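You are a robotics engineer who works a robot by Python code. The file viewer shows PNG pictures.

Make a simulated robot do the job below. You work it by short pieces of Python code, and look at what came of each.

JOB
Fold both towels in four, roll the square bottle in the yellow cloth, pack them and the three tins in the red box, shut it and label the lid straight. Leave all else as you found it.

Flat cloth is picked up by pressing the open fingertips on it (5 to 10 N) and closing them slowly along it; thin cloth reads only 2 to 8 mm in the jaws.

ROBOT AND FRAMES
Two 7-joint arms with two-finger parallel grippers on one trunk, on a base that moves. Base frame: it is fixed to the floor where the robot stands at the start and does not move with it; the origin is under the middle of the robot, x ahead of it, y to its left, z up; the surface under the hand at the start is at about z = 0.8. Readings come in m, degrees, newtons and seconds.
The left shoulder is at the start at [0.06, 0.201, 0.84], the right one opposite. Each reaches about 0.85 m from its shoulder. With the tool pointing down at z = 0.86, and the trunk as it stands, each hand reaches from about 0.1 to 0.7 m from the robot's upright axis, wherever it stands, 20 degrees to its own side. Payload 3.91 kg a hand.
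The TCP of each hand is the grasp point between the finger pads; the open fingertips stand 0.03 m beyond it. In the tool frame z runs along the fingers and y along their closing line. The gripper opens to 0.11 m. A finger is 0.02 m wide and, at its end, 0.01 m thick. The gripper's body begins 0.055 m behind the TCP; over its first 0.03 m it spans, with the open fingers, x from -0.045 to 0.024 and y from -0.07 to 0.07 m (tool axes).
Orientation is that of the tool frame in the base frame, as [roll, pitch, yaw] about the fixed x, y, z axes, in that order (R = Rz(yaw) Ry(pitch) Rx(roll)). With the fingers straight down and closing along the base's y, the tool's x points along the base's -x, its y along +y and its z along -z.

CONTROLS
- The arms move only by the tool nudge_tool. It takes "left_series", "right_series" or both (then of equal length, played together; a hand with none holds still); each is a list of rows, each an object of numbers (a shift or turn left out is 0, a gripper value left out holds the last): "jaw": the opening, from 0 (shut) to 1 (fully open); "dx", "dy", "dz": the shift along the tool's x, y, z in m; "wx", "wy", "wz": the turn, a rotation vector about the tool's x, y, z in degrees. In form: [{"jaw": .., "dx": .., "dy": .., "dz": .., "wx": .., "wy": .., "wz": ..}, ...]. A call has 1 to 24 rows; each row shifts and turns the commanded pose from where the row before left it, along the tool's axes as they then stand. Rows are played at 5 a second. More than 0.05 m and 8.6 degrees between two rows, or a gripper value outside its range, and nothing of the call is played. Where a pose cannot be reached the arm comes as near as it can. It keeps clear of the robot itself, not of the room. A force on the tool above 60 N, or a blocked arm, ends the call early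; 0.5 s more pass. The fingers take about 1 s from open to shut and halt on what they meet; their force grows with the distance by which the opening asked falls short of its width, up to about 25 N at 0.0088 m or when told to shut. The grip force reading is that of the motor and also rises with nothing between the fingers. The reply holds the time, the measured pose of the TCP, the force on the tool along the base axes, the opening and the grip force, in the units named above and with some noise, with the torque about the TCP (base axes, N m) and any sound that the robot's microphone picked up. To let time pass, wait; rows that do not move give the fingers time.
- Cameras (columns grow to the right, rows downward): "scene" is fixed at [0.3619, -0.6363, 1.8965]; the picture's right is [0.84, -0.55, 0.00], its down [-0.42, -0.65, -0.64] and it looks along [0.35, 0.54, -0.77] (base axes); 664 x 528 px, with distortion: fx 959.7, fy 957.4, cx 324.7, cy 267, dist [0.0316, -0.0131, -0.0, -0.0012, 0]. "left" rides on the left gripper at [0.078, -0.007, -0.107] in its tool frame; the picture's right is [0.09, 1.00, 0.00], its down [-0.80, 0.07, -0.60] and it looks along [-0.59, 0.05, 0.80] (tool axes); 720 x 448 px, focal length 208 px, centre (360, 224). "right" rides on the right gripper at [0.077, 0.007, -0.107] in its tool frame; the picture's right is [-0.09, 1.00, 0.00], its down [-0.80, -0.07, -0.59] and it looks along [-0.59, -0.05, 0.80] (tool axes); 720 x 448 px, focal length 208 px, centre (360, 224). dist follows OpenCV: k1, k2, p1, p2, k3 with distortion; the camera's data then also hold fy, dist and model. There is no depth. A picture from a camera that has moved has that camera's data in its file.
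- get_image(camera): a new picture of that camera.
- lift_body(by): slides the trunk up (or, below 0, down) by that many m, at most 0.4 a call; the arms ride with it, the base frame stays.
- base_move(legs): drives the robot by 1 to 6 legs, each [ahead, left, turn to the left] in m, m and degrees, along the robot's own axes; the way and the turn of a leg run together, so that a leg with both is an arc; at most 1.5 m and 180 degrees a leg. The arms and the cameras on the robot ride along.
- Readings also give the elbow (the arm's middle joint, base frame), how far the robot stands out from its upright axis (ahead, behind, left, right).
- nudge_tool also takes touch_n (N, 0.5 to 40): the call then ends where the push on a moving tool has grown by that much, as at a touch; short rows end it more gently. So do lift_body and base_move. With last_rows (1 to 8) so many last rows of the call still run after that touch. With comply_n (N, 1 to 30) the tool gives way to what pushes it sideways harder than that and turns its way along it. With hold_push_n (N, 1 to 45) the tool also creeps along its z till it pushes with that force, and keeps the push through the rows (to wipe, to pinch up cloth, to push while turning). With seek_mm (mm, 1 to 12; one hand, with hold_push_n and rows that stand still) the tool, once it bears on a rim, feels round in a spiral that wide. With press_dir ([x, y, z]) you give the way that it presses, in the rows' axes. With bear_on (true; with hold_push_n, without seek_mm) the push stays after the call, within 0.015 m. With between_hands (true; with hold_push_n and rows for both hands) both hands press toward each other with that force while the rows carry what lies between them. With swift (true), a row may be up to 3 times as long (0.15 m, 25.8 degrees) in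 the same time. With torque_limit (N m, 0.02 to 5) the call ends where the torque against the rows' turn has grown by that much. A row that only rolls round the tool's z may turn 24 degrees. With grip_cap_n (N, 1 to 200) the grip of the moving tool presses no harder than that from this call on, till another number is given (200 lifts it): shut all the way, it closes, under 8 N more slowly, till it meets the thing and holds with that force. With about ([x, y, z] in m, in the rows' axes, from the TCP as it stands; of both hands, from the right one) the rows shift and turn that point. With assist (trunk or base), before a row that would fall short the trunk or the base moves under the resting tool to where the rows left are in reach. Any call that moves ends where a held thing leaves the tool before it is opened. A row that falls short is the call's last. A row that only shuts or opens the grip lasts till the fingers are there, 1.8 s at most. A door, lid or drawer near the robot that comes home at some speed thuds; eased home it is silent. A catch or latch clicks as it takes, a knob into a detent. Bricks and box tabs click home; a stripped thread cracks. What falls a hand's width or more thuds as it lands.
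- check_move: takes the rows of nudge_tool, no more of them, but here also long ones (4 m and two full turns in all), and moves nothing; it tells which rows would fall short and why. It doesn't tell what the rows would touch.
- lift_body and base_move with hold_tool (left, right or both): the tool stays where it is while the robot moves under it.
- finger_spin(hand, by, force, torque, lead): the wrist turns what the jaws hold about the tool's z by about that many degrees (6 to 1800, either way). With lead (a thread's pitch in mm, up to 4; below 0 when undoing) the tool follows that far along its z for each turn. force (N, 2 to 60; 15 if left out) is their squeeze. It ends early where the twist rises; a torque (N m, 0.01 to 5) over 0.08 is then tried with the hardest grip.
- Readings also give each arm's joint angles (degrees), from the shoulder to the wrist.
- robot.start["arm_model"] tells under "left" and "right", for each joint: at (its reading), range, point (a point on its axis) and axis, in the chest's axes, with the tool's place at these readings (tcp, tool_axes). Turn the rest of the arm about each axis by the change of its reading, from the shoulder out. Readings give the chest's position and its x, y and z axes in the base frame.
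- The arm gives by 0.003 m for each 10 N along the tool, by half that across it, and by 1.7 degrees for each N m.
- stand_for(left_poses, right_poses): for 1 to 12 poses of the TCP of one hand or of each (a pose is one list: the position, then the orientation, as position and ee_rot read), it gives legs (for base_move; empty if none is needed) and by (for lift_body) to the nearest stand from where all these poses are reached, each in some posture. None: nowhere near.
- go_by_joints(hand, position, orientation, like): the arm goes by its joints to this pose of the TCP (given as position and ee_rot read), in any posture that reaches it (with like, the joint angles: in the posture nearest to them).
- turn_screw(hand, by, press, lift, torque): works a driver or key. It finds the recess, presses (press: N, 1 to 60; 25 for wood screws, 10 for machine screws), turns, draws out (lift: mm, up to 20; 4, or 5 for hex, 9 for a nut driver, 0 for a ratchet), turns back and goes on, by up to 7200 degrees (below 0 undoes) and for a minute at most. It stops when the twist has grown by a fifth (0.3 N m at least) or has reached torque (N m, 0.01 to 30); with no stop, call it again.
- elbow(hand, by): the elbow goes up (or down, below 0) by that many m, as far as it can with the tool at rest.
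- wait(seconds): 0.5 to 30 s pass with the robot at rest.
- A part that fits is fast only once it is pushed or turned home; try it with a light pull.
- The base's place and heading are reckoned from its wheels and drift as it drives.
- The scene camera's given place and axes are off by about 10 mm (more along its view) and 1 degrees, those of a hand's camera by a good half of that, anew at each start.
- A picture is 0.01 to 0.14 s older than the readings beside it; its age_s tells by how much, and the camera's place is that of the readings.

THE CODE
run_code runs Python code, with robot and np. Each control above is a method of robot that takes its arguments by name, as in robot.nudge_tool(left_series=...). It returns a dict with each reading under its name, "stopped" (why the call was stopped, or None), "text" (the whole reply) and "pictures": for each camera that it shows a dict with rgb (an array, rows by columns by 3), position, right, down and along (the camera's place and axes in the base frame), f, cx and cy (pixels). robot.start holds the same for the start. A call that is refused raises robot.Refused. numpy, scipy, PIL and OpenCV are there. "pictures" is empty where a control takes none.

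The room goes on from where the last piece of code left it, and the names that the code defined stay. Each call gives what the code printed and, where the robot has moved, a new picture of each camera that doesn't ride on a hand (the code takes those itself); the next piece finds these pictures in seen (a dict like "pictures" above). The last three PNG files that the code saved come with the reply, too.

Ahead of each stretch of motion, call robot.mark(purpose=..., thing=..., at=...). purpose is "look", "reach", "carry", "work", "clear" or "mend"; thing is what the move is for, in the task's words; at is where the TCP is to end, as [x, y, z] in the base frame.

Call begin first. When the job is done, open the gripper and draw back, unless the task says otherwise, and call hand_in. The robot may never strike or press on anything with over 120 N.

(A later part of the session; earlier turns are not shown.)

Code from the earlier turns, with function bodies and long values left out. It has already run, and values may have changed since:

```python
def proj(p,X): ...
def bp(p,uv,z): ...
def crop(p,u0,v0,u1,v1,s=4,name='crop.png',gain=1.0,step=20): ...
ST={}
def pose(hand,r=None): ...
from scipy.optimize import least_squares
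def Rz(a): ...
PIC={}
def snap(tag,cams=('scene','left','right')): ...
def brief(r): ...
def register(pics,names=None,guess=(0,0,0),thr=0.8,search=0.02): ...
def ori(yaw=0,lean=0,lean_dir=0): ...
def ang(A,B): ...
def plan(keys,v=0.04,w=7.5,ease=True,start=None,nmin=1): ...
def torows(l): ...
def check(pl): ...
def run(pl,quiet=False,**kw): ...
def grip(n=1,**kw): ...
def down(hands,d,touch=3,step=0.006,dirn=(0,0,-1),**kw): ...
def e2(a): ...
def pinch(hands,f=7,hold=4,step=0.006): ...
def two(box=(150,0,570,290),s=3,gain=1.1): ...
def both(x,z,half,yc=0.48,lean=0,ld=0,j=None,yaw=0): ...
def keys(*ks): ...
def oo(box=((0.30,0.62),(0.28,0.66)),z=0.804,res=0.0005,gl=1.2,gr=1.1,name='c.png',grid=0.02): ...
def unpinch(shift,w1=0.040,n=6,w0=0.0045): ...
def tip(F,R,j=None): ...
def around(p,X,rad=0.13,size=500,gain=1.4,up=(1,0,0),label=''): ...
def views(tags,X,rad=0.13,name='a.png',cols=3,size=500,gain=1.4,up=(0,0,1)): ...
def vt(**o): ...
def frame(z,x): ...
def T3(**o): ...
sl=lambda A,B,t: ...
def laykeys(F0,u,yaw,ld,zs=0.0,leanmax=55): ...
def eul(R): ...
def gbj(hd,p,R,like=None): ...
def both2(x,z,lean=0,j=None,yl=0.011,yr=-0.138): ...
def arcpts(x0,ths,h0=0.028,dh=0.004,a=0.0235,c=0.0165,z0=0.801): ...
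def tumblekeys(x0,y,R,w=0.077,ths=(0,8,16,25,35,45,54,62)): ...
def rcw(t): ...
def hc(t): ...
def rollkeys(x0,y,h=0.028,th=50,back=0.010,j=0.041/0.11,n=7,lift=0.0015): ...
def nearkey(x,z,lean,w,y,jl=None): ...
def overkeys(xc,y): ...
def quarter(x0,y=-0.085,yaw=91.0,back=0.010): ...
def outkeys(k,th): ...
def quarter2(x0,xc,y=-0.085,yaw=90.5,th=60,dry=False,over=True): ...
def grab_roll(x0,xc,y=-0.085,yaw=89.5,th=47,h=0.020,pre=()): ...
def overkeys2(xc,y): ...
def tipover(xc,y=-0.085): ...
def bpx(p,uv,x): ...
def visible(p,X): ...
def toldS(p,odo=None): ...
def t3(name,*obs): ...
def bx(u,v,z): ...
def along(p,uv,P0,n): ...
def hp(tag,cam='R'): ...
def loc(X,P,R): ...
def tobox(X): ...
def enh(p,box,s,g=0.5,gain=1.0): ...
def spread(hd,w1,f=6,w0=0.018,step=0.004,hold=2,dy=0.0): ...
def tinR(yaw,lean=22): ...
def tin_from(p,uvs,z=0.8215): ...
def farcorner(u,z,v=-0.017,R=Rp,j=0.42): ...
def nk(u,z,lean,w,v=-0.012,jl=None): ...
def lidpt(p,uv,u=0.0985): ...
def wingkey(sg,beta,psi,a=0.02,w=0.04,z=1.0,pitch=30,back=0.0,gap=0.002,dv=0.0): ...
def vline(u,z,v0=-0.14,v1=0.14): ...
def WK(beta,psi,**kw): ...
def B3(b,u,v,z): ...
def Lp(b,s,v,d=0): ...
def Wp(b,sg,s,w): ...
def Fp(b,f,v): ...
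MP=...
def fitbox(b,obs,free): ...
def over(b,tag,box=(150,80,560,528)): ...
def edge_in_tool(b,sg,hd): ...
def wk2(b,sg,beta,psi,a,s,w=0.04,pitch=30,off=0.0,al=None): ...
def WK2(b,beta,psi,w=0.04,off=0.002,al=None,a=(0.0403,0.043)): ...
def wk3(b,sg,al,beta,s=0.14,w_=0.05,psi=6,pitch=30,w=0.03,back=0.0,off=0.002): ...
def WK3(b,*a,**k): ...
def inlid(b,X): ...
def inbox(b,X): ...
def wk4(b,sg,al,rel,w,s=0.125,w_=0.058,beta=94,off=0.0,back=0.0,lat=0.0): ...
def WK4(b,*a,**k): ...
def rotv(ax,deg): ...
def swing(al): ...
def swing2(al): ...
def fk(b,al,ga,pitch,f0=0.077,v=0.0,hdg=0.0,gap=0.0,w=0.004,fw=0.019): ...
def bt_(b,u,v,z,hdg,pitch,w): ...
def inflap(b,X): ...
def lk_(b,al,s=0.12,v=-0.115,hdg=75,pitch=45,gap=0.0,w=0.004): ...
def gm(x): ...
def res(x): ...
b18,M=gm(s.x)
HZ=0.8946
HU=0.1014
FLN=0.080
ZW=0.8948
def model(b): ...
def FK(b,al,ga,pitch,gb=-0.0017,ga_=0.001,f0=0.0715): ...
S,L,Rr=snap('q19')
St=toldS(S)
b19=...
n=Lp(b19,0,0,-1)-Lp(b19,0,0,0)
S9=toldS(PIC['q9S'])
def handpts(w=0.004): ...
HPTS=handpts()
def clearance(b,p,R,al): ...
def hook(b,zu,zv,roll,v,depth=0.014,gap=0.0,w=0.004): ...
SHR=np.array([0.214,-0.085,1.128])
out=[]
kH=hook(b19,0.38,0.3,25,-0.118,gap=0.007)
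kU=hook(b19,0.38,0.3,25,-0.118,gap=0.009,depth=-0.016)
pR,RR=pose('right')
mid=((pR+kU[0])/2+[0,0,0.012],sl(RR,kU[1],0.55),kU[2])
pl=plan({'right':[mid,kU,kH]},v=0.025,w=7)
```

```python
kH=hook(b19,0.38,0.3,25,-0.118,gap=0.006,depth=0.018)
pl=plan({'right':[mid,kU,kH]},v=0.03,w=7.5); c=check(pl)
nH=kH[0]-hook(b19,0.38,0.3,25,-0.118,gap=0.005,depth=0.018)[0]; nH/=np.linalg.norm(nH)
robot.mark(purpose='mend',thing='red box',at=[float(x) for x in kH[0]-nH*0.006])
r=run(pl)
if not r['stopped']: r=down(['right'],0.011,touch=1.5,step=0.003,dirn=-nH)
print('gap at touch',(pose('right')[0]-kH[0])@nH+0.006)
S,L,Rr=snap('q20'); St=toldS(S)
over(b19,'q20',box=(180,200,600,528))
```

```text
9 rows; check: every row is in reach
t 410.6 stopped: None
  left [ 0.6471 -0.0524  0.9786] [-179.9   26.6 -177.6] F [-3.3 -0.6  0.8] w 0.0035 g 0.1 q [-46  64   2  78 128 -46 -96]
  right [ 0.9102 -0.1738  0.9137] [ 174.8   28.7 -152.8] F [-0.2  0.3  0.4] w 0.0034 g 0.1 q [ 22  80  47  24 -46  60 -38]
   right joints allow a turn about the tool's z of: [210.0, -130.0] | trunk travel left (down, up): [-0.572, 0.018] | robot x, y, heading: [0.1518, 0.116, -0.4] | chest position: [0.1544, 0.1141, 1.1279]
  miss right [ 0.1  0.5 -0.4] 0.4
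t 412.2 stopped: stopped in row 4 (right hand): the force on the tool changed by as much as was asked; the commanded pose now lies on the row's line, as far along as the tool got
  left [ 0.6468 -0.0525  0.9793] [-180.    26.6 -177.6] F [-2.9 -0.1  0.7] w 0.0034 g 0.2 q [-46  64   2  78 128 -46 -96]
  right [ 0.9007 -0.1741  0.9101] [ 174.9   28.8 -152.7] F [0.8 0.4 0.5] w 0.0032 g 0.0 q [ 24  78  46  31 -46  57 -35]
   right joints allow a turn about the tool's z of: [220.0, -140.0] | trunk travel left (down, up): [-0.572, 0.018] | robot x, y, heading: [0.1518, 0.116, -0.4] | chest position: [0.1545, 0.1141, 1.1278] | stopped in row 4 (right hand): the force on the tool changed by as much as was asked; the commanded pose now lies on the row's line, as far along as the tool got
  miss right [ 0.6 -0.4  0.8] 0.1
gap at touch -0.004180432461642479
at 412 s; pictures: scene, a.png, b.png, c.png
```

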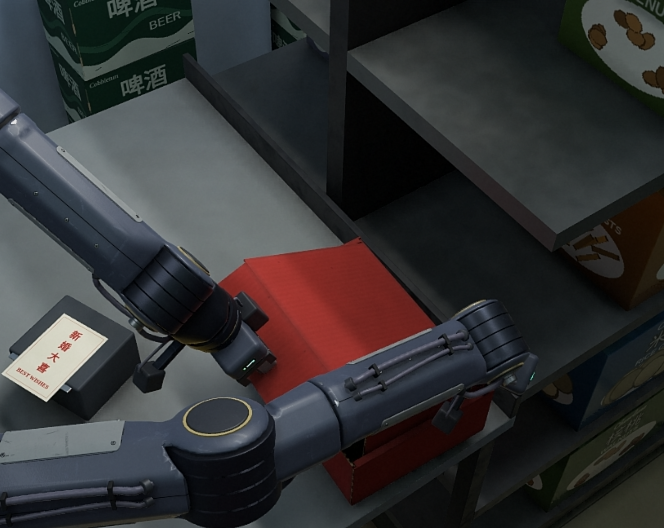

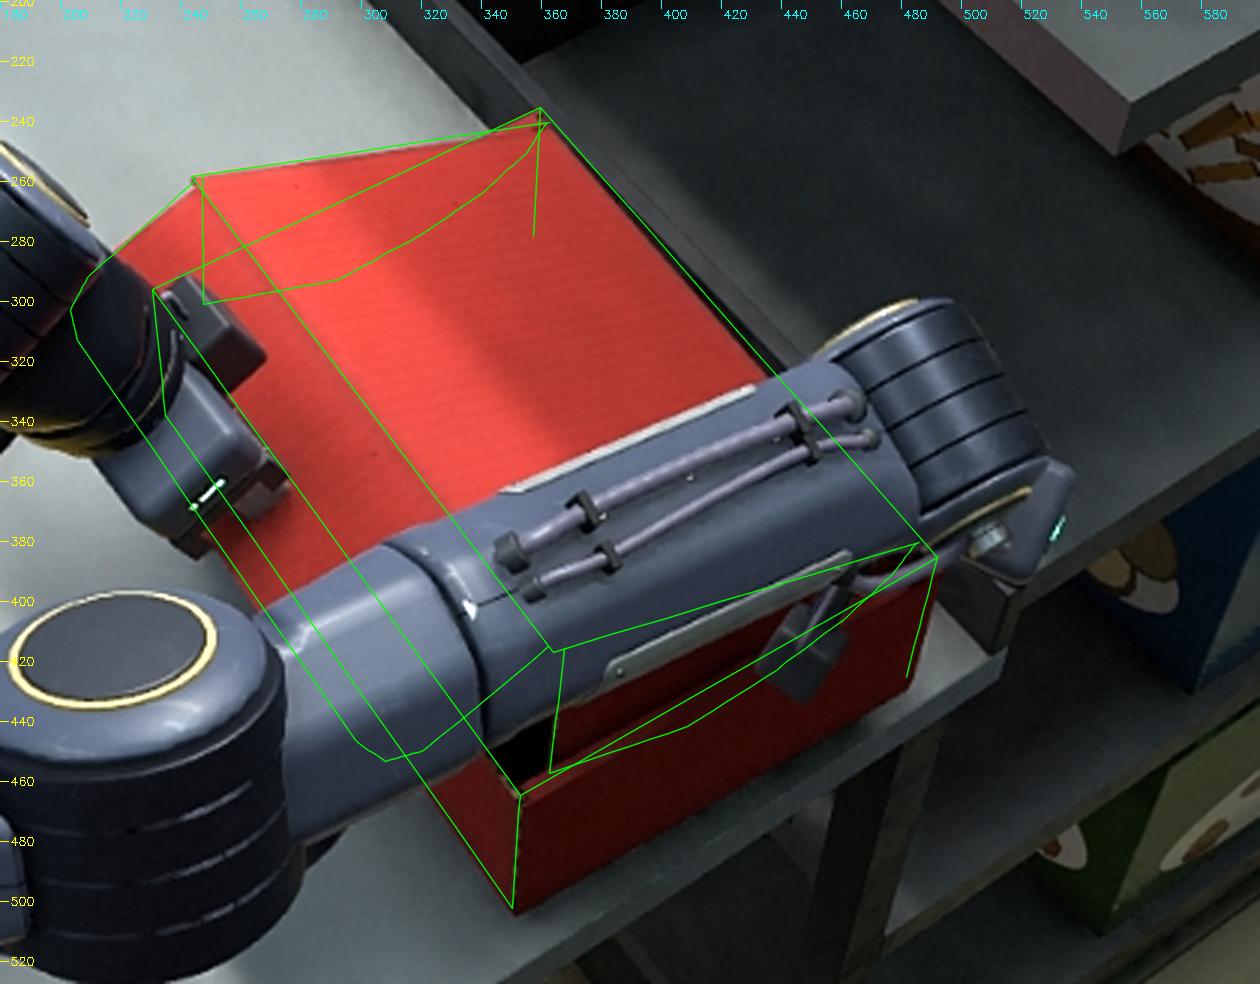

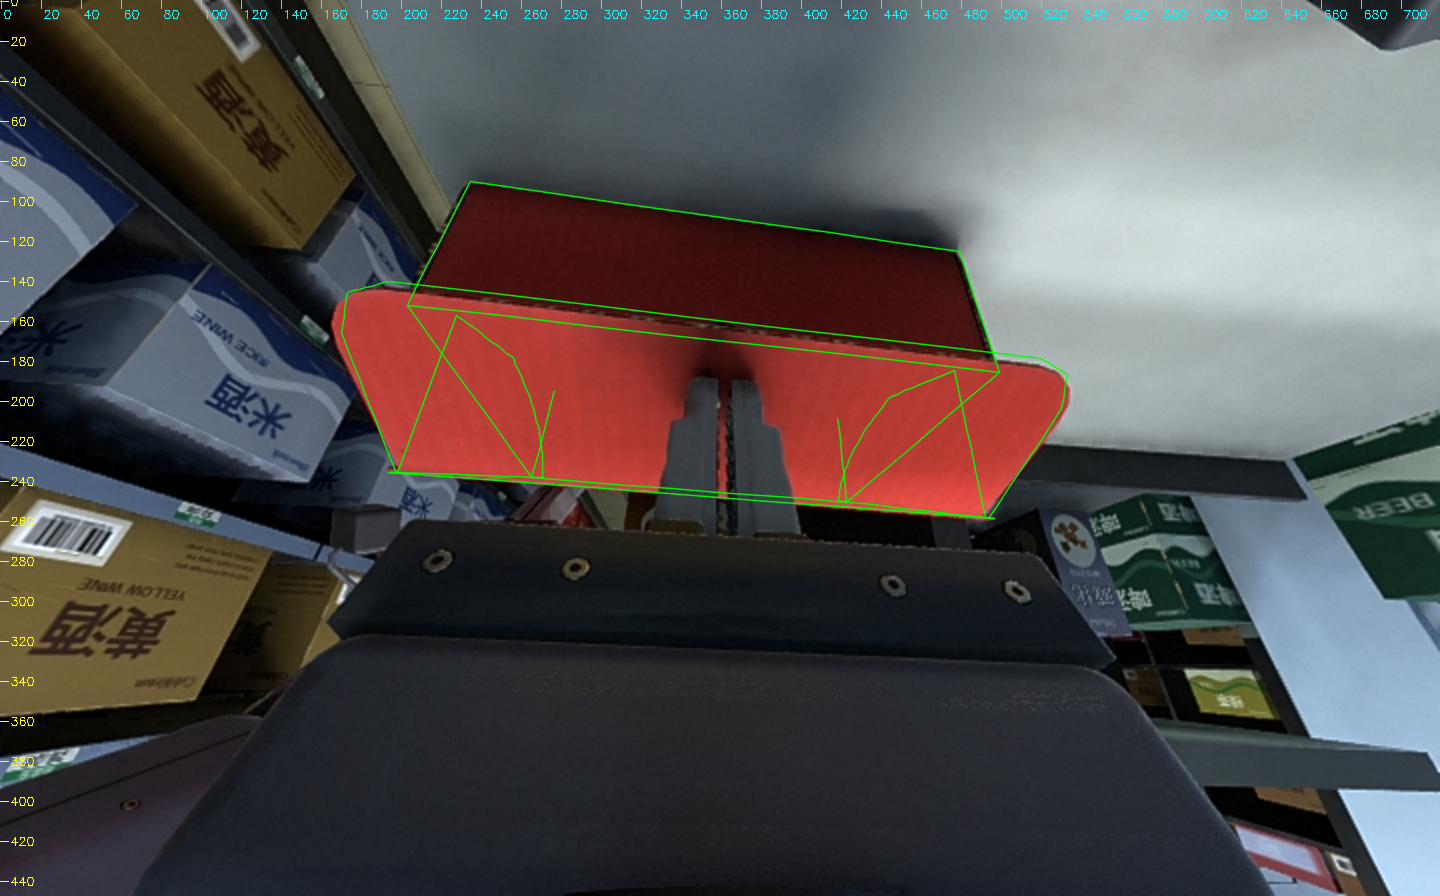

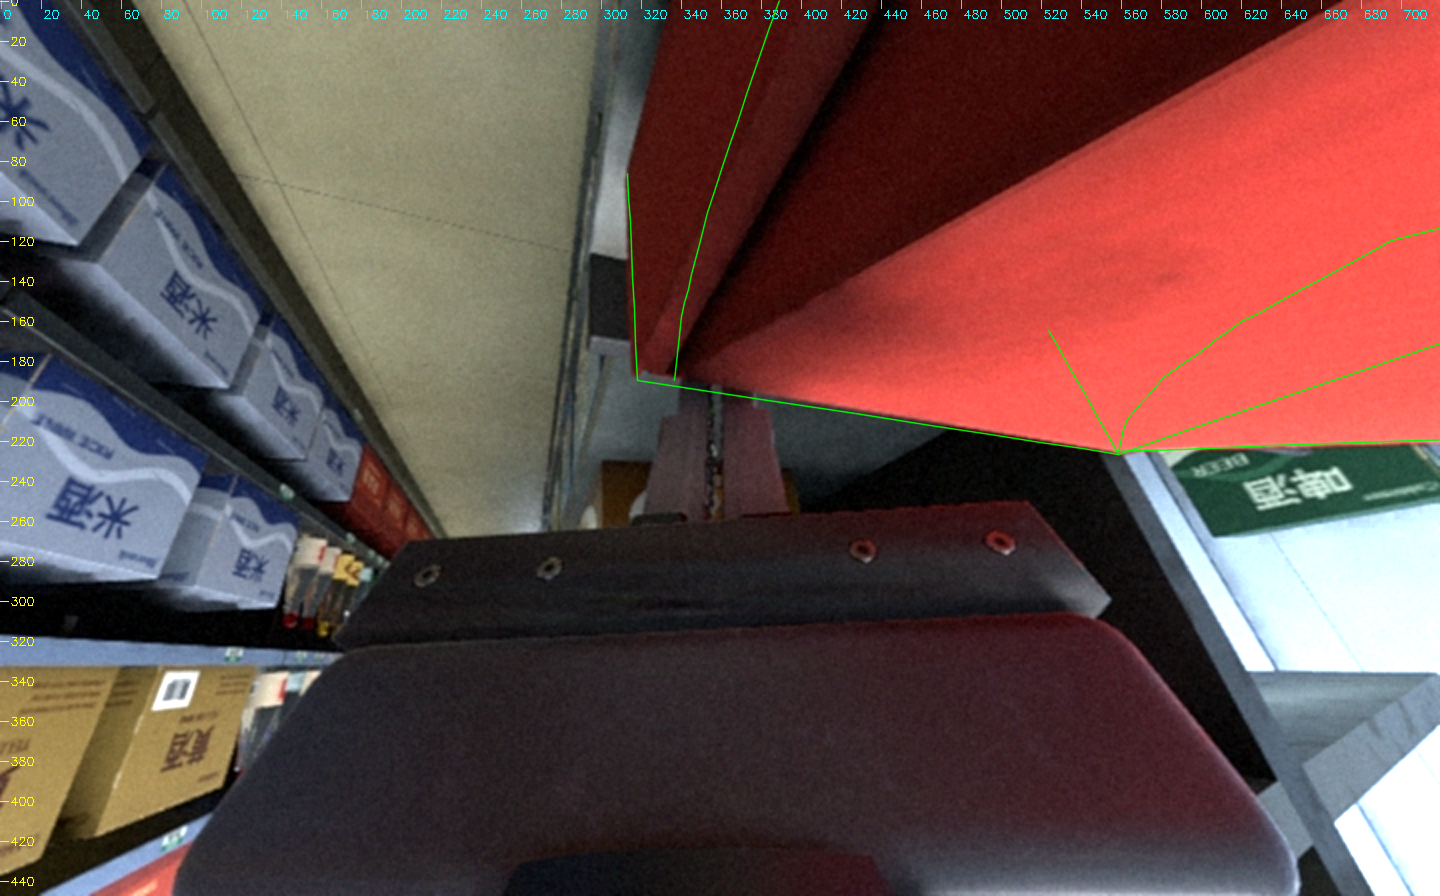

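```python
b20=dict(b19,al=67.4,ga=47.5)
pL,RL=pose('left'); q=inflap(b20,pL+RL@[-0.0095,0,0.03]); print(q)
def fa(b,al,ga,pitch,f=q[0],gap=q[2]-0.0015,v=q[1]):
    c=dict(b,al=al,ga=ga); h=2.4; R=ori(h,90-pitch,h); ph=np.radians(al+ga)
    n=Rz(b['yaw'])@np.array([np.cos(ph),0,np.sin(ph)])
    return tip(Fp(c,f,v)+R[:,0]*0.0095+n*(0.0015+gap),R,0.004/0.11)
print(fa(b20,67.4,47.5,63.4)[0]-pL)
ks=[fa(b20,67.2,62,62),fa(b20,66.4,78,60)]
ks2=[fa(b20,63.5,88,58,gap=0.001),fa(b20,61.5,97,56,gap=0.001),fa(b20,62,105,55,gap=0.001),fa(b20,73,106,55,gap=0.001)]
c=check(plan({'left':ks+ks2},v=0.01))
robot.mark(purpose='work',thing='front flap of the lid',at=[float(x) for x in ks2[-1][0]])
r=run(plan({'left':ks},v=0.006,w=3))
S,L,Rr=snap('q21'); St=toldS(S)
over(dict(b20,al=66.4,ga=78),'q21',box=(180,200,600,528))
```

```text
[ 0.0441 -0.0008  0.004 ]
[0. 0. 0.]
10 rows; check: every row is in reach
t 413.6 stopped: None
  left [ 0.6573 -0.0519  0.9627] [-179.9   29.4 -177.8] F [-7.8  1.2  2.2] w 0.003 g 0.0 q [-46  66  -1  78 125 -43 -93]
  right [ 0.9015 -0.1749  0.9125] [ 175.    29.  -152.8] F [ 3.1 -2.   4.2] w 0.0026 g 0.0 q [ 24  78  46  30 -46  57 -35]
   left joints allow a turn about the tool's z of: [80.0, -280.0] | trunk travel left (down, up): [-0.572, 0.018] | robot x, y, heading: [0.1518, 0.116, -0.4] | chest position: [0.1537, 0.1142, 1.1279]
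  miss left [-2.3  0.8  0.1] 0.7
at 414 s; pictures: scene, a.png, b.png, c.png
```

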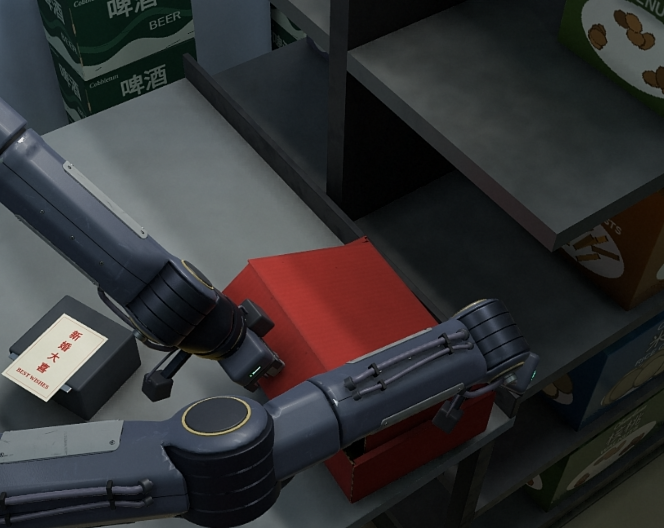

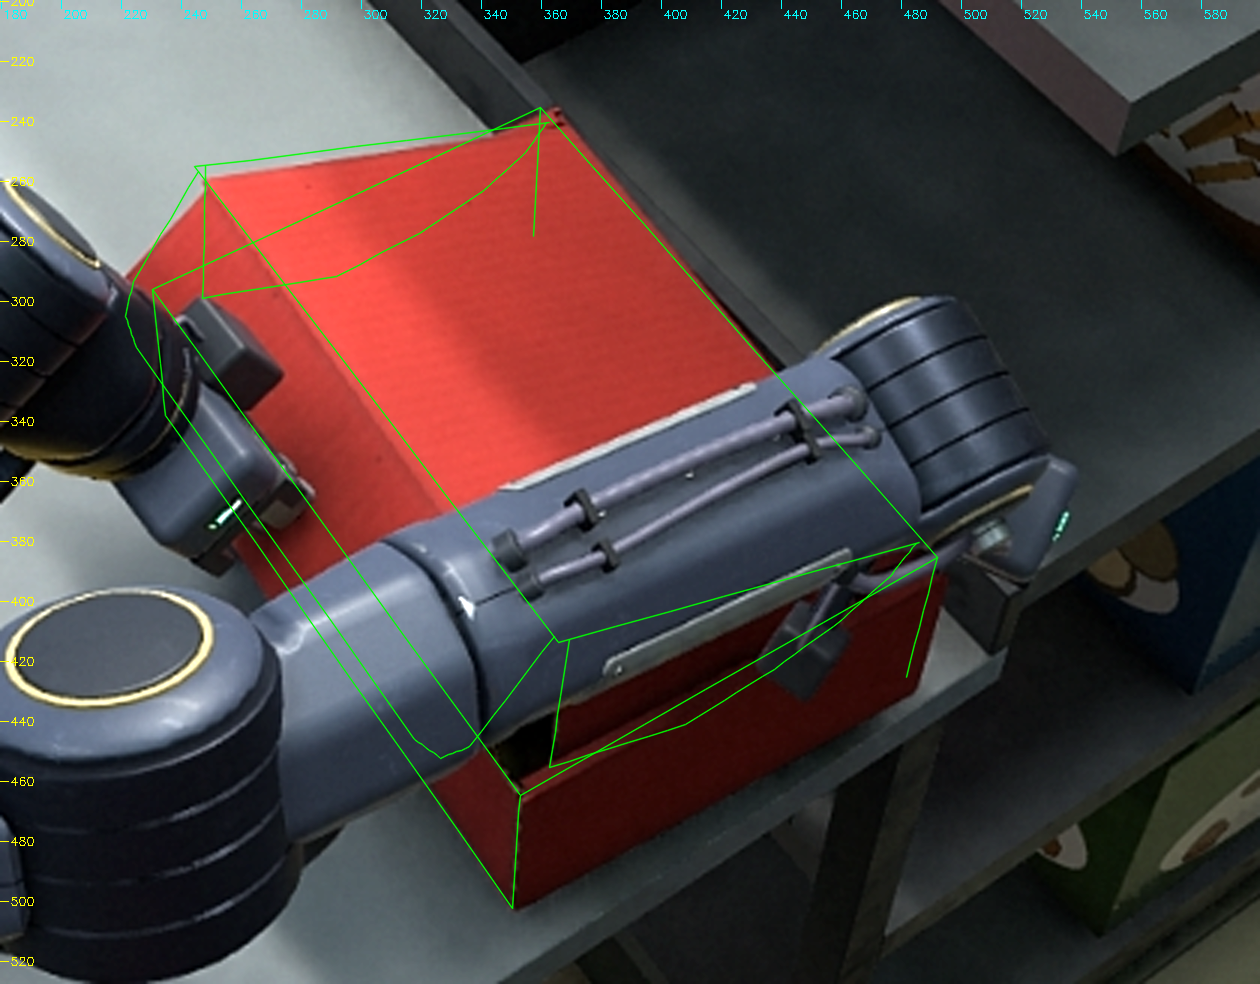

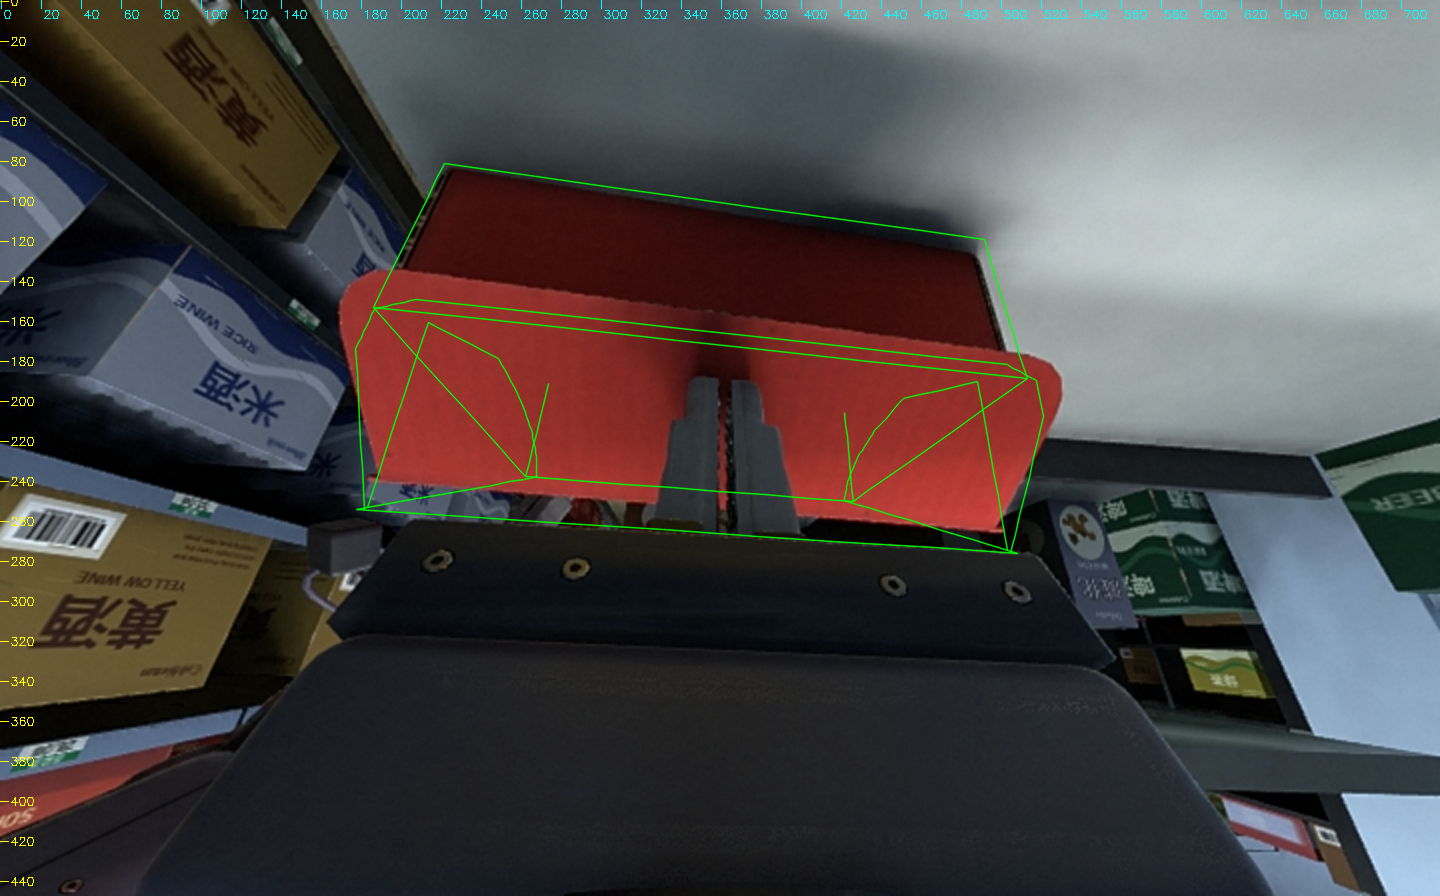

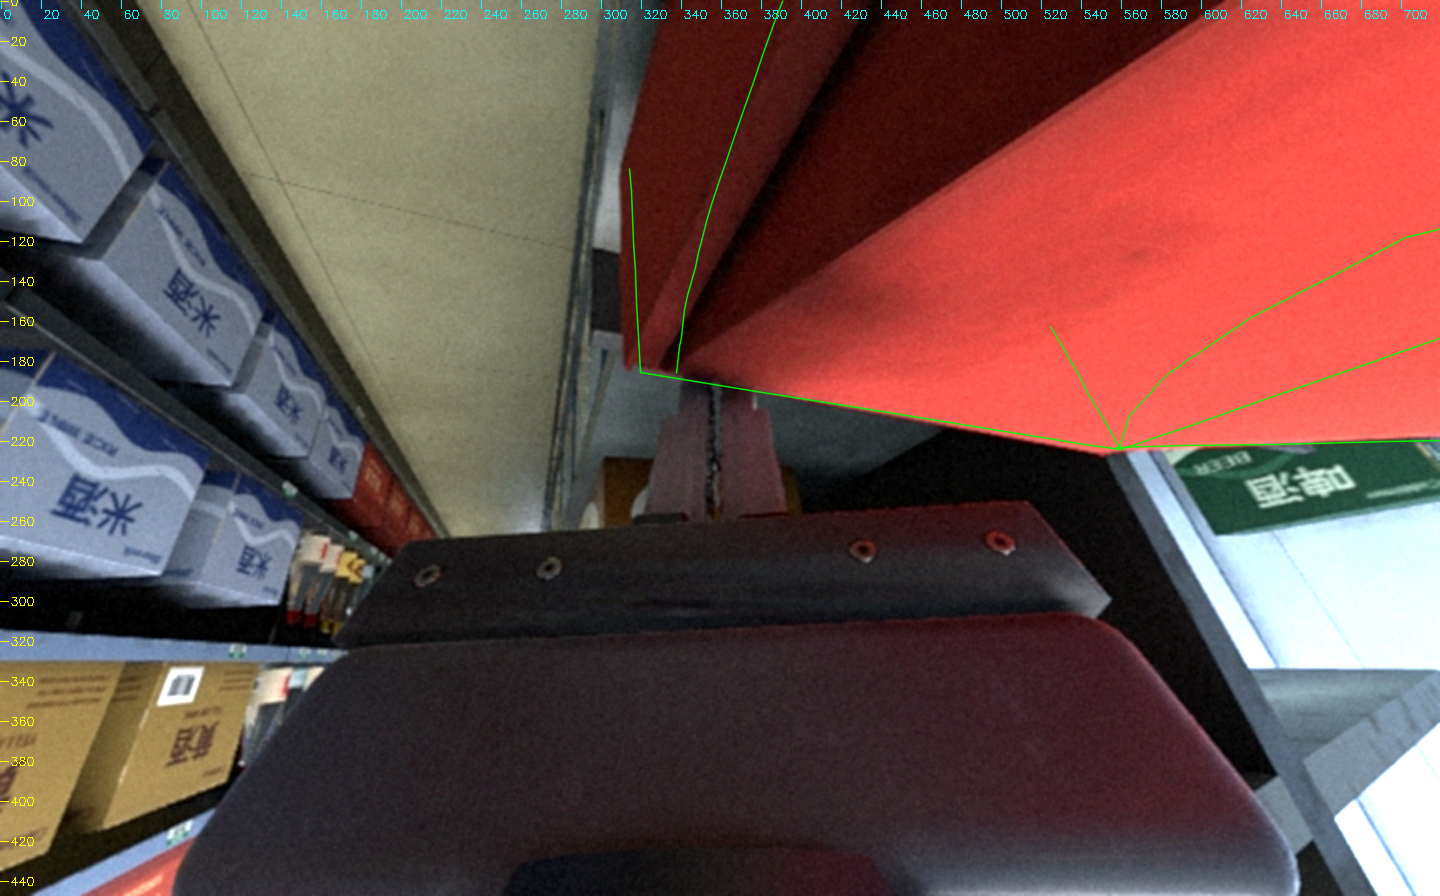

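```python
print(pose('left')[0],pose('right')[0],ST['time'])
crop(L,160,70,550,280,s=3,name='a.png',gain=1.6); crop(St,200,220,520,520,s=4,name='b.png',gain=1.6)
b21=fitbox(dict(b20,al=69,ga=60),[(L,'FRb',(224.5,84)),(L,'FLb',(486,126)),(L,'LR',(184,238.5)),(L,'LL',(501,265)),(L,lambda b:Fp(b,0.078,0),(361,155.5)),(Rr,'BR',(312.5,184)),(Rr,'BL',(553,227)),(St,'BL',(365.5,236)),(St,'LL',(248,259)),(St,'FR',(353.5,464.5))],['x','y','yaw','al','ga'])
pL,RL=pose('left')
for e in(-0.0095,0.0095): print('A edge',inflap(b21,pL+RL@[e,0,0.03]).round(4))
print('tip',inbox(b21,Fp(b21,0.078,0)))
```

```text
[ 0.6573 -0.0519  0.9627] [ 0.9015 -0.1749  0.9125] 413.6
{'x': 0.7992, 'y': -0.0536, 'yaw': -1.4957, 'al': 70.4574, 'bl': 89, 'br': 89, 'ga': 80.9002} [-1.8 -0.7  0.8 -1.4 -2.9  0.1  1.1 -1.5  3.7  2.  -0.4  3.  -2.5 -0.4
  0.1 -1.3 -1.2  1.3  0.8 -1.1]
A edge [ 0.033  -0.0006  0.0177]
A edge [ 0.0491 -0.0016  0.0277]
tip [-0.125   0.      0.8932]
at 414 s; pictures: a.png, b.png
```

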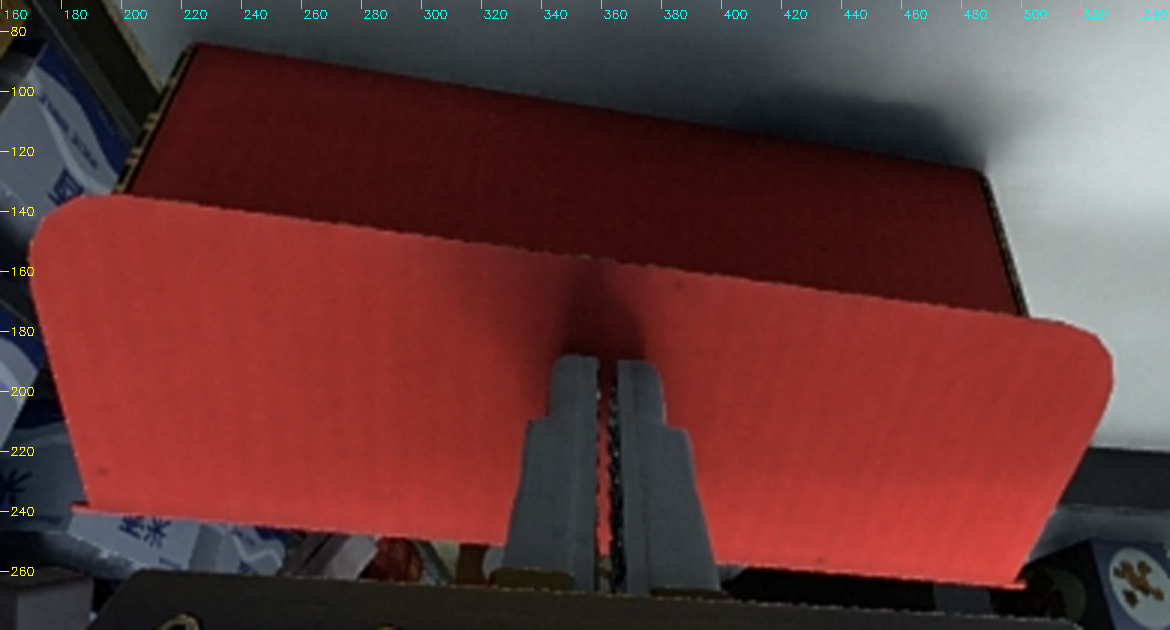

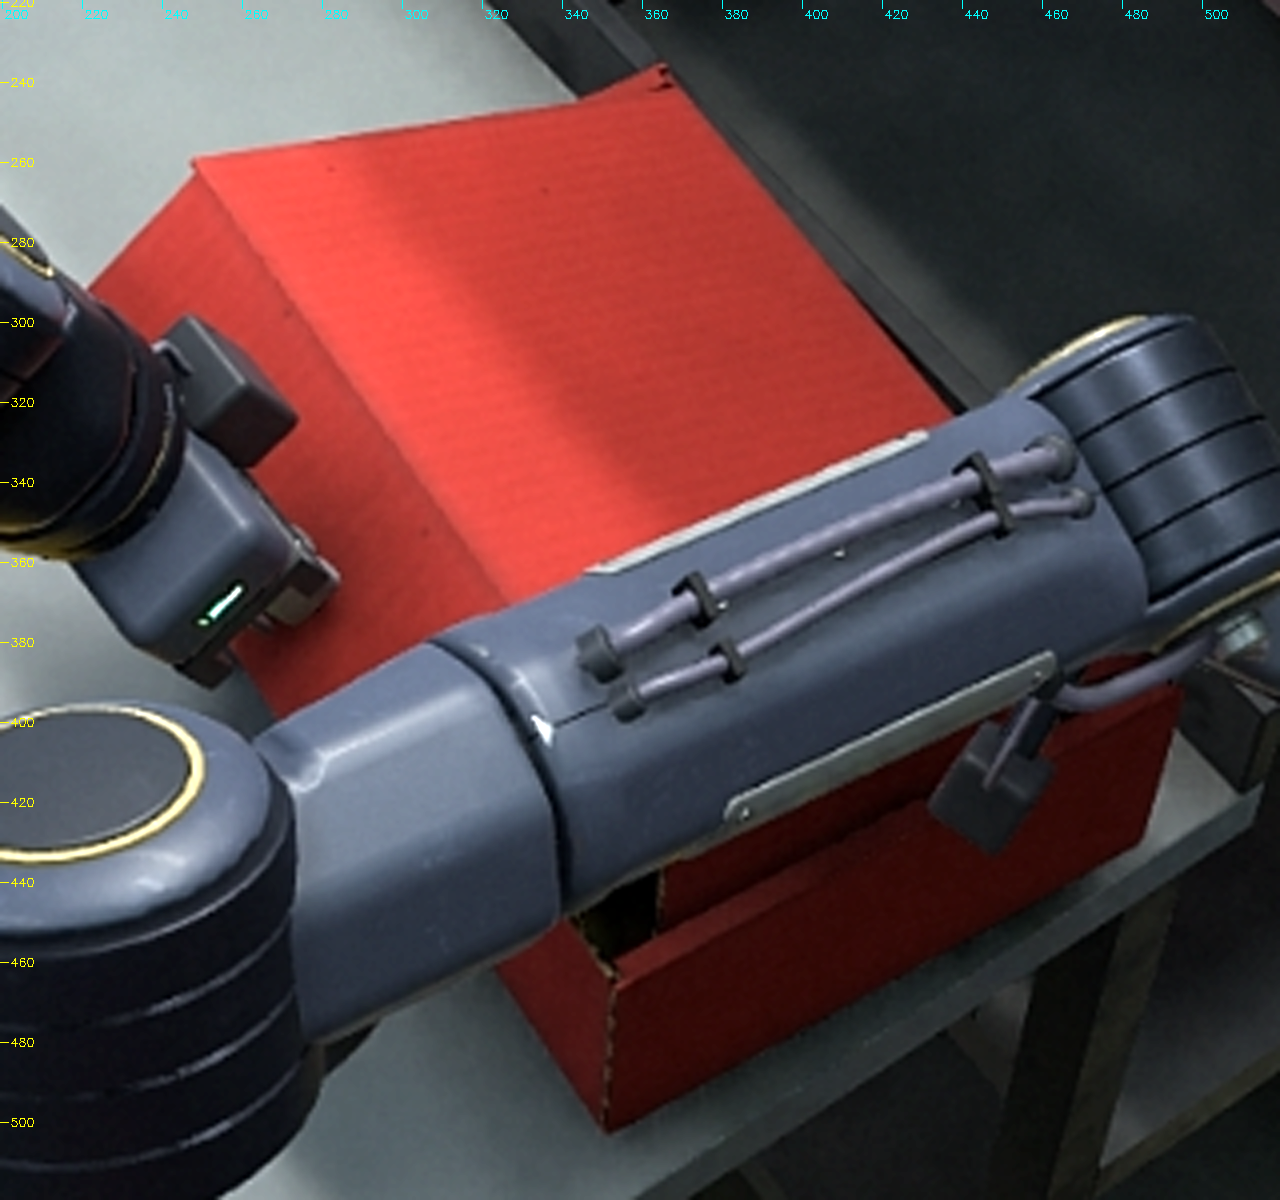

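```python
FLN=0.0785; FO=[(0,0.134),(0.06,0.133),(0.0735,0.126),(FLN,0.112)]
def fit2(b,obs,free,touch=None,lines=(),h0=0.003):
    def res(x):
        c=dict(b); c.update(zip(free,x)); out=[proj(p,(MP[k](c) if isinstance(k,str) else k(c))).ravel()-np.array(uv,float) for p,k,uv in obs]
        for p,fa_,fb_,uv in lines:
            A=proj(p,fa_(c)).ravel(); B=proj(p,fb_(c)).ravel(); d=(B-A)/np.linalg.norm(B-A); out.append([(np.array(uv)-A)@np.array([-d[1],d[0]])])
        if touch is not None: out.append([(min(inflap(c,X)[2] for X in touch)-h0)/0.0004])
        return np.concatenate(out)
    s=least_squares(res,[b[k] for k in free],x_scale=[0.001 if k in('x','y') else 1 for k in free]); c=dict(b); c.update(zip(free,[float(v) for v in s.x]))
    print({k:round(v,4) for k,v in c.items()},s.fun.round(1)); return c
def Aedges():
    p,R=pose('left'); return [p+R@np.array([e,0,0.03]) for e in(-0.0095,0.0095)]
b21=fit2(dict(b21,ga=58),[(L,'FRb',(224.5,84)),(L,'FLb',(486,126)),(L,'LR',(184,238.5)),(L,'LL',(501,265)),(Rr,'BR',(312.5,184)),(Rr,'BL',(553,227)),(St,'BL',(365.5,236)),(St,'LL',(248,259)),(St,'FR',(353.5,464.5))],['x','y','yaw','al','ga'],touch=Aedges(),
   lines=[(St,lambda b:Fp(b,0,0.134),lambda b:Fp(b,0.06,0.133),(222,291)),(L,lambda b:Fp(b,FLN,-0.1),lambda b:Fp(b,FLN,0.1),(361,155.5))])
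print([inflap(b21,X).round(4) for X in Aedges()])
fA=inflap(b21,Aedges()[0])
def fa2(b,al,ga,pitch,f=None,gap=0.0015,v=None):
    f=fA[0] if f is None else f; v=fA[1] if v is None else v
    c=dict(b,al=al,ga=ga); R=ori(b['yaw'],90-pitch,b['yaw']); ph=np.radians(al+ga); n=Rz(b['yaw'])@np.array([np.cos(ph),0,np.sin(ph)])
    F=Fp(c,f+0.019,v)-R[:,0]*0.0095 if al+ga<180-pitch else Fp(c,f,v)+R[:,0]*0.0095
    return tip(F+n*(0.0015+gap),R,0.004/0.11)
a1,g1=b21['al'],b21['ga']
ks=[fa2(b21,a1,g1+1,177-a1-g1),fa2(b21,a1,70,177-a1-70),fa2(b21,a1-0.5,82,177.5-a1-82)]
ks2=[fa2(b21,65,88,24),fa2(b21,61,92,24),fa2(b21,60.5,100,18),fa2(b21,61,106,18),fa2(b21,72,106,20)]
c=check(plan({'left':ks+ks2},v=0.01,w=5))
pl=plan({'left':ks},v=0.006,w=3.5)
for k in pl['left']: print(inbox(b21,k[0]+0.03*k[1][:,2]).round(4),round(np.degrees(np.arcsin(-k[1][2,2])),1))
print(ST['left_elbow'],ST['right_elbow'])
```

```text
{'x': 0.7993, 'y': -0.053, 'yaw': -1.7352, 'al': 70.2926, 'bl': 89, 'br': 89, 'ga': 58.0431} [-1.  -1.1  1.2 -0.8 -2.1  0.7  1.5 -0.7  0.1  2.5 -3.1 -0.2  0.4 -1.6
 -1.   0.3 -0.1 -1.5 -0.7  0.1  0.2]
[array([ 0.0378, -0.0016,  0.0031]), array([ 0.0565, -0.0028,  0.006 ])]
17 rows; check: every row is in reach
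[-0.1272 -0.0022  0.9366] 60.6
[-0.1274 -0.002   0.9366] 58.9
[-0.1275 -0.0017  0.9364] 55.8
[-0.1272 -0.0015  0.9359] 52.7
[-0.1264 -0.0016  0.9351] 49.5
[-0.1251 -0.0016  0.934 ] 46.3
[-0.1236 -0.0016  0.932 ] 43.0
[-0.1219 -0.0016  0.9298] 39.8
[-0.1202 -0.0016  0.928 ] 36.5
[-0.1183 -0.0016  0.9266] 33.2
[-0.116  -0.0016  0.9254] 30.0
[-0.1135 -0.0016  0.9243] 26.7
[-0.1123 -0.0016  0.9239] 25.2
[0.425, 0.154, 1.335] [0.512, -0.238, 1.147]
at 414 s; pictures: scene
```

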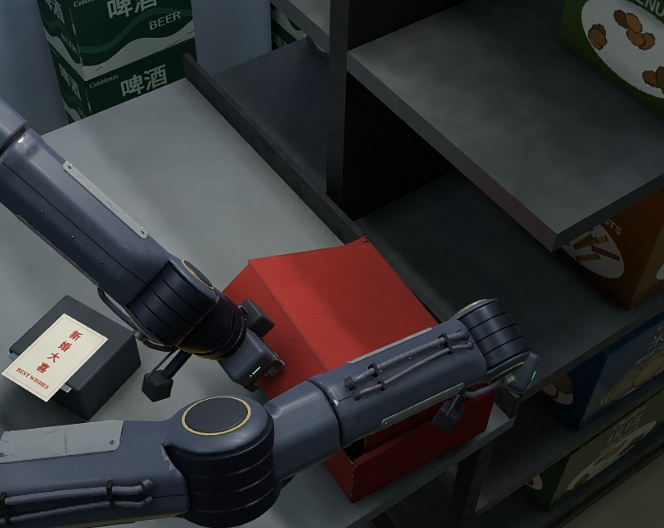

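```python
robot.mark(purpose='work',thing='front flap of the lid',at=[float(x) for x in ks2[-1][0]])
r=run(plan({'left':ks},v=0.007,w=4.5))
S,L,Rr=snap('q22'); St=toldS(S)
over(dict(b21,al=a1-0.5,ga=82),'q22',box=(180,200,600,528))
```

```text
t 416.3 stopped: None
  left [ 0.661  -0.0513  0.936 ] [-179.8   65.   178.5] F [-6.4 -0.2 -0.4] w 0.0034 g 0.0 q [-76  84 -35  91  81 -31 -22]
  right [ 0.9016 -0.1748  0.9125] [ 175.    29.  -152.8] F [ 2.8 -2.1  4.6] w 0.0028 g 0.1 q [ 24  78  46  30 -46  57 -35]
   left joints allow a turn about the tool's z of: [150.0, -260.0] | trunk travel left (down, up): [-0.572, 0.018] | robot x, y, heading: [0.1518, 0.116, -0.4] | chest position: [0.1537, 0.1137, 1.1278]
  miss left [ 1.1 -0.8 -0.7] 0.2
at 416 s; pictures: scene, a.png, b.png, c.png
```

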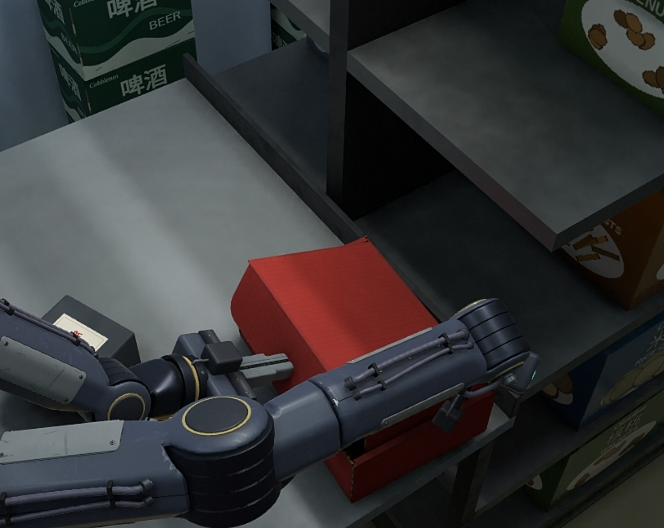

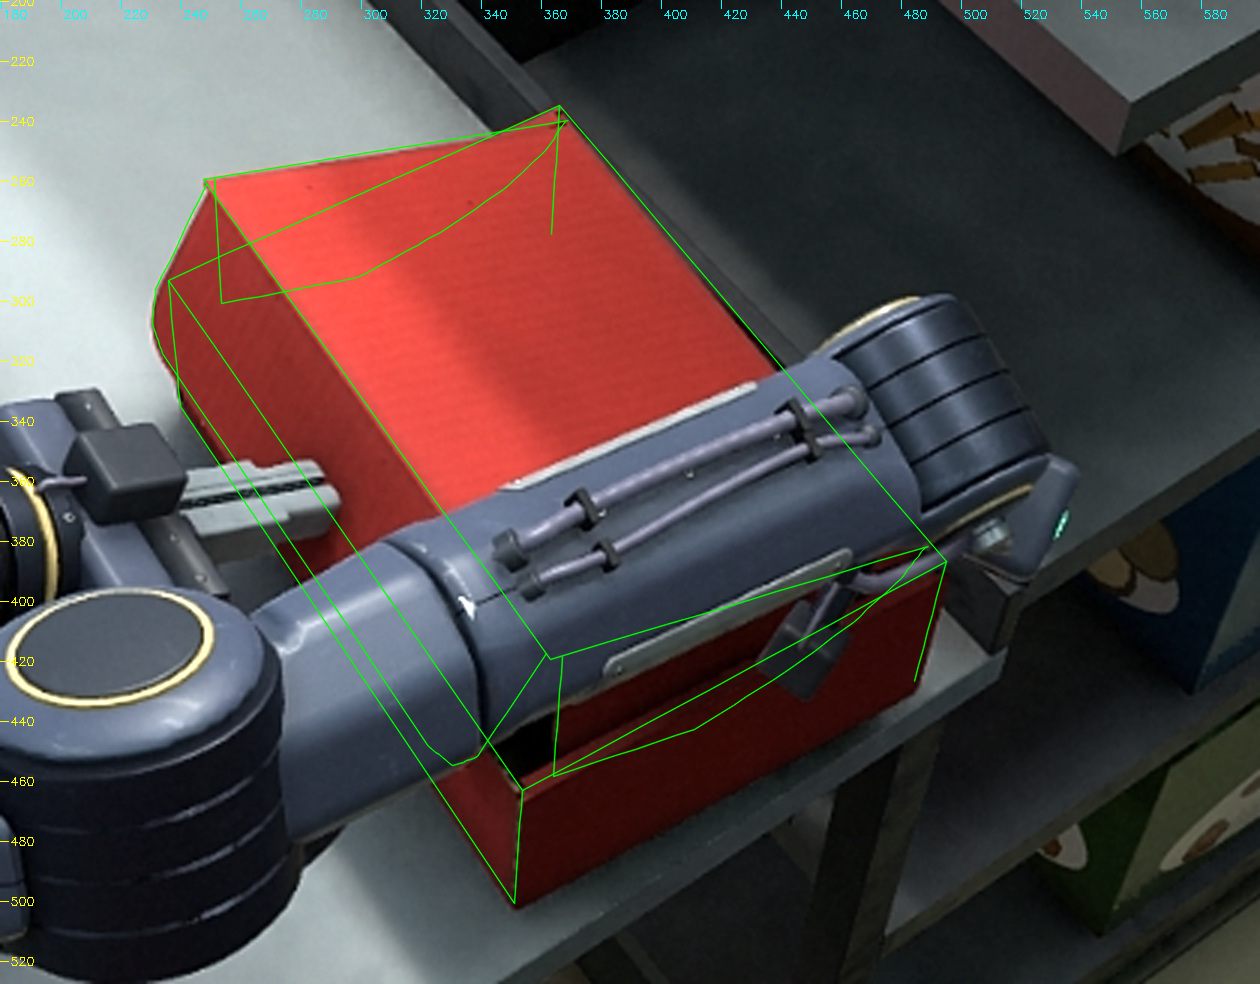

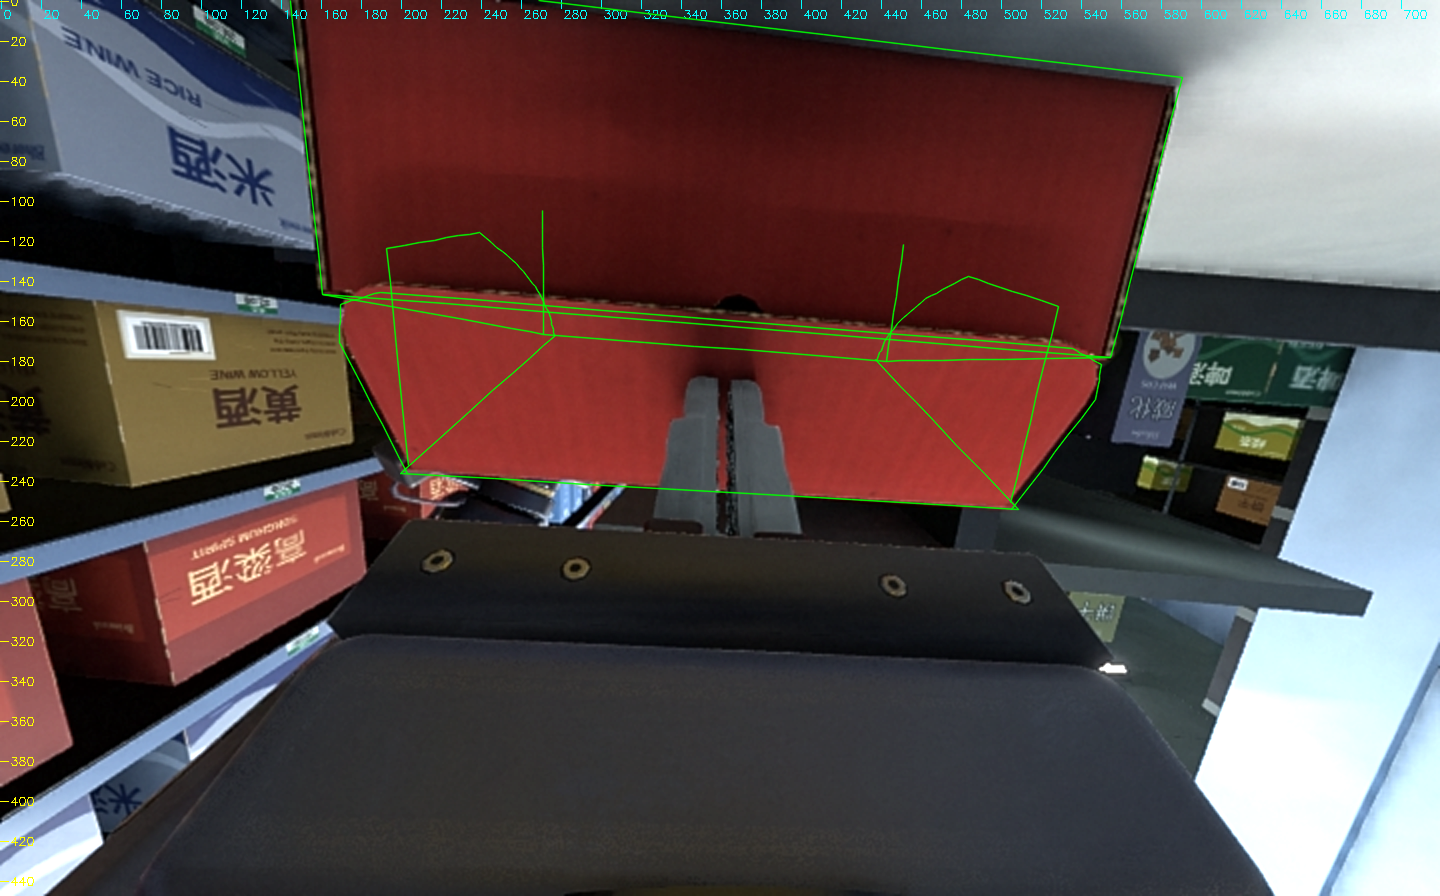

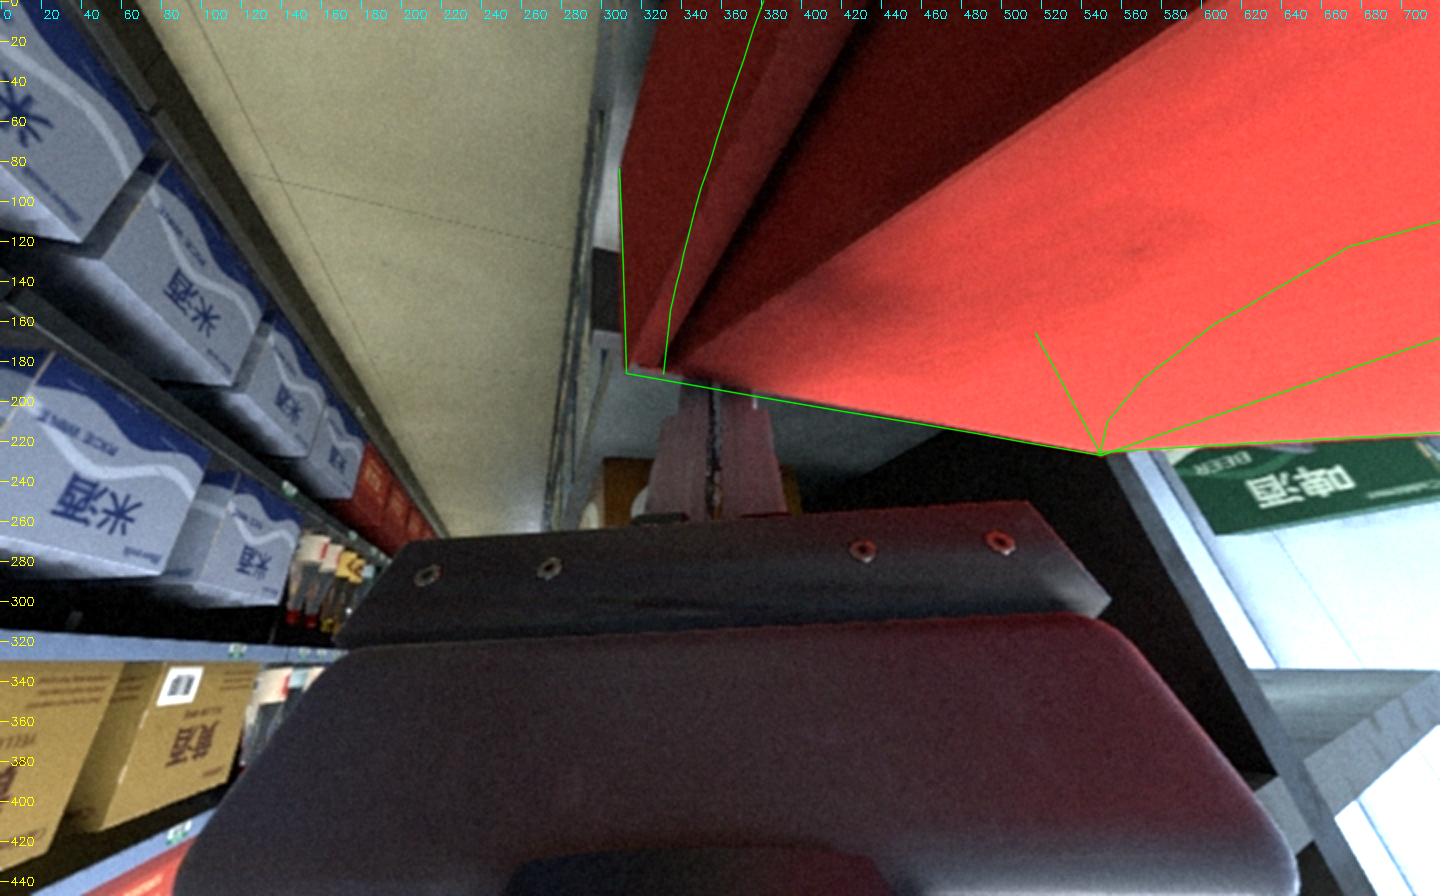

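```python
ks=[fa2(b21,68.5,86,23),fa2(b21,65,90,22.5),fa2(b21,60.5,94,23)]
st=fa2(b21,a1-0.5,82,177.5-a1-82)
r=run(plan({'left':ks},v=0.006,w=4,start={'left':st}))
S,L,Rr=snap('q23'); St=toldS(S)
over(dict(b21,al=60.5,ga=94),'q23',box=(180,200,600,528))
```

```text
t 418.1 stopped: None
  left [ 0.6763 -0.0519  0.9631] [179.6  67.4 177.9] F [-5.4 -1.4 -0.8] w 0.0034 g 0.0 q [-75  82 -36  90  81 -31 -24]
  right [ 0.9017 -0.1748  0.9125] [ 175.    29.  -152.8] F [ 2.7 -1.7  4.9] w 0.0028 g 0.0 q [ 24  78  46  30 -46  57 -35]
   left joints allow a turn about the tool's z of: [150.0, -270.0] | trunk travel left (down, up): [-0.572, 0.018] | robot x, y, heading: [0.1518, 0.116, -0.4] | chest position: [0.1539, 0.1137, 1.1277]
  miss left [ 1.3 -1.  -0.8] 0.4
at 418 s; pictures: scene, a.png, b.png, c.png
```

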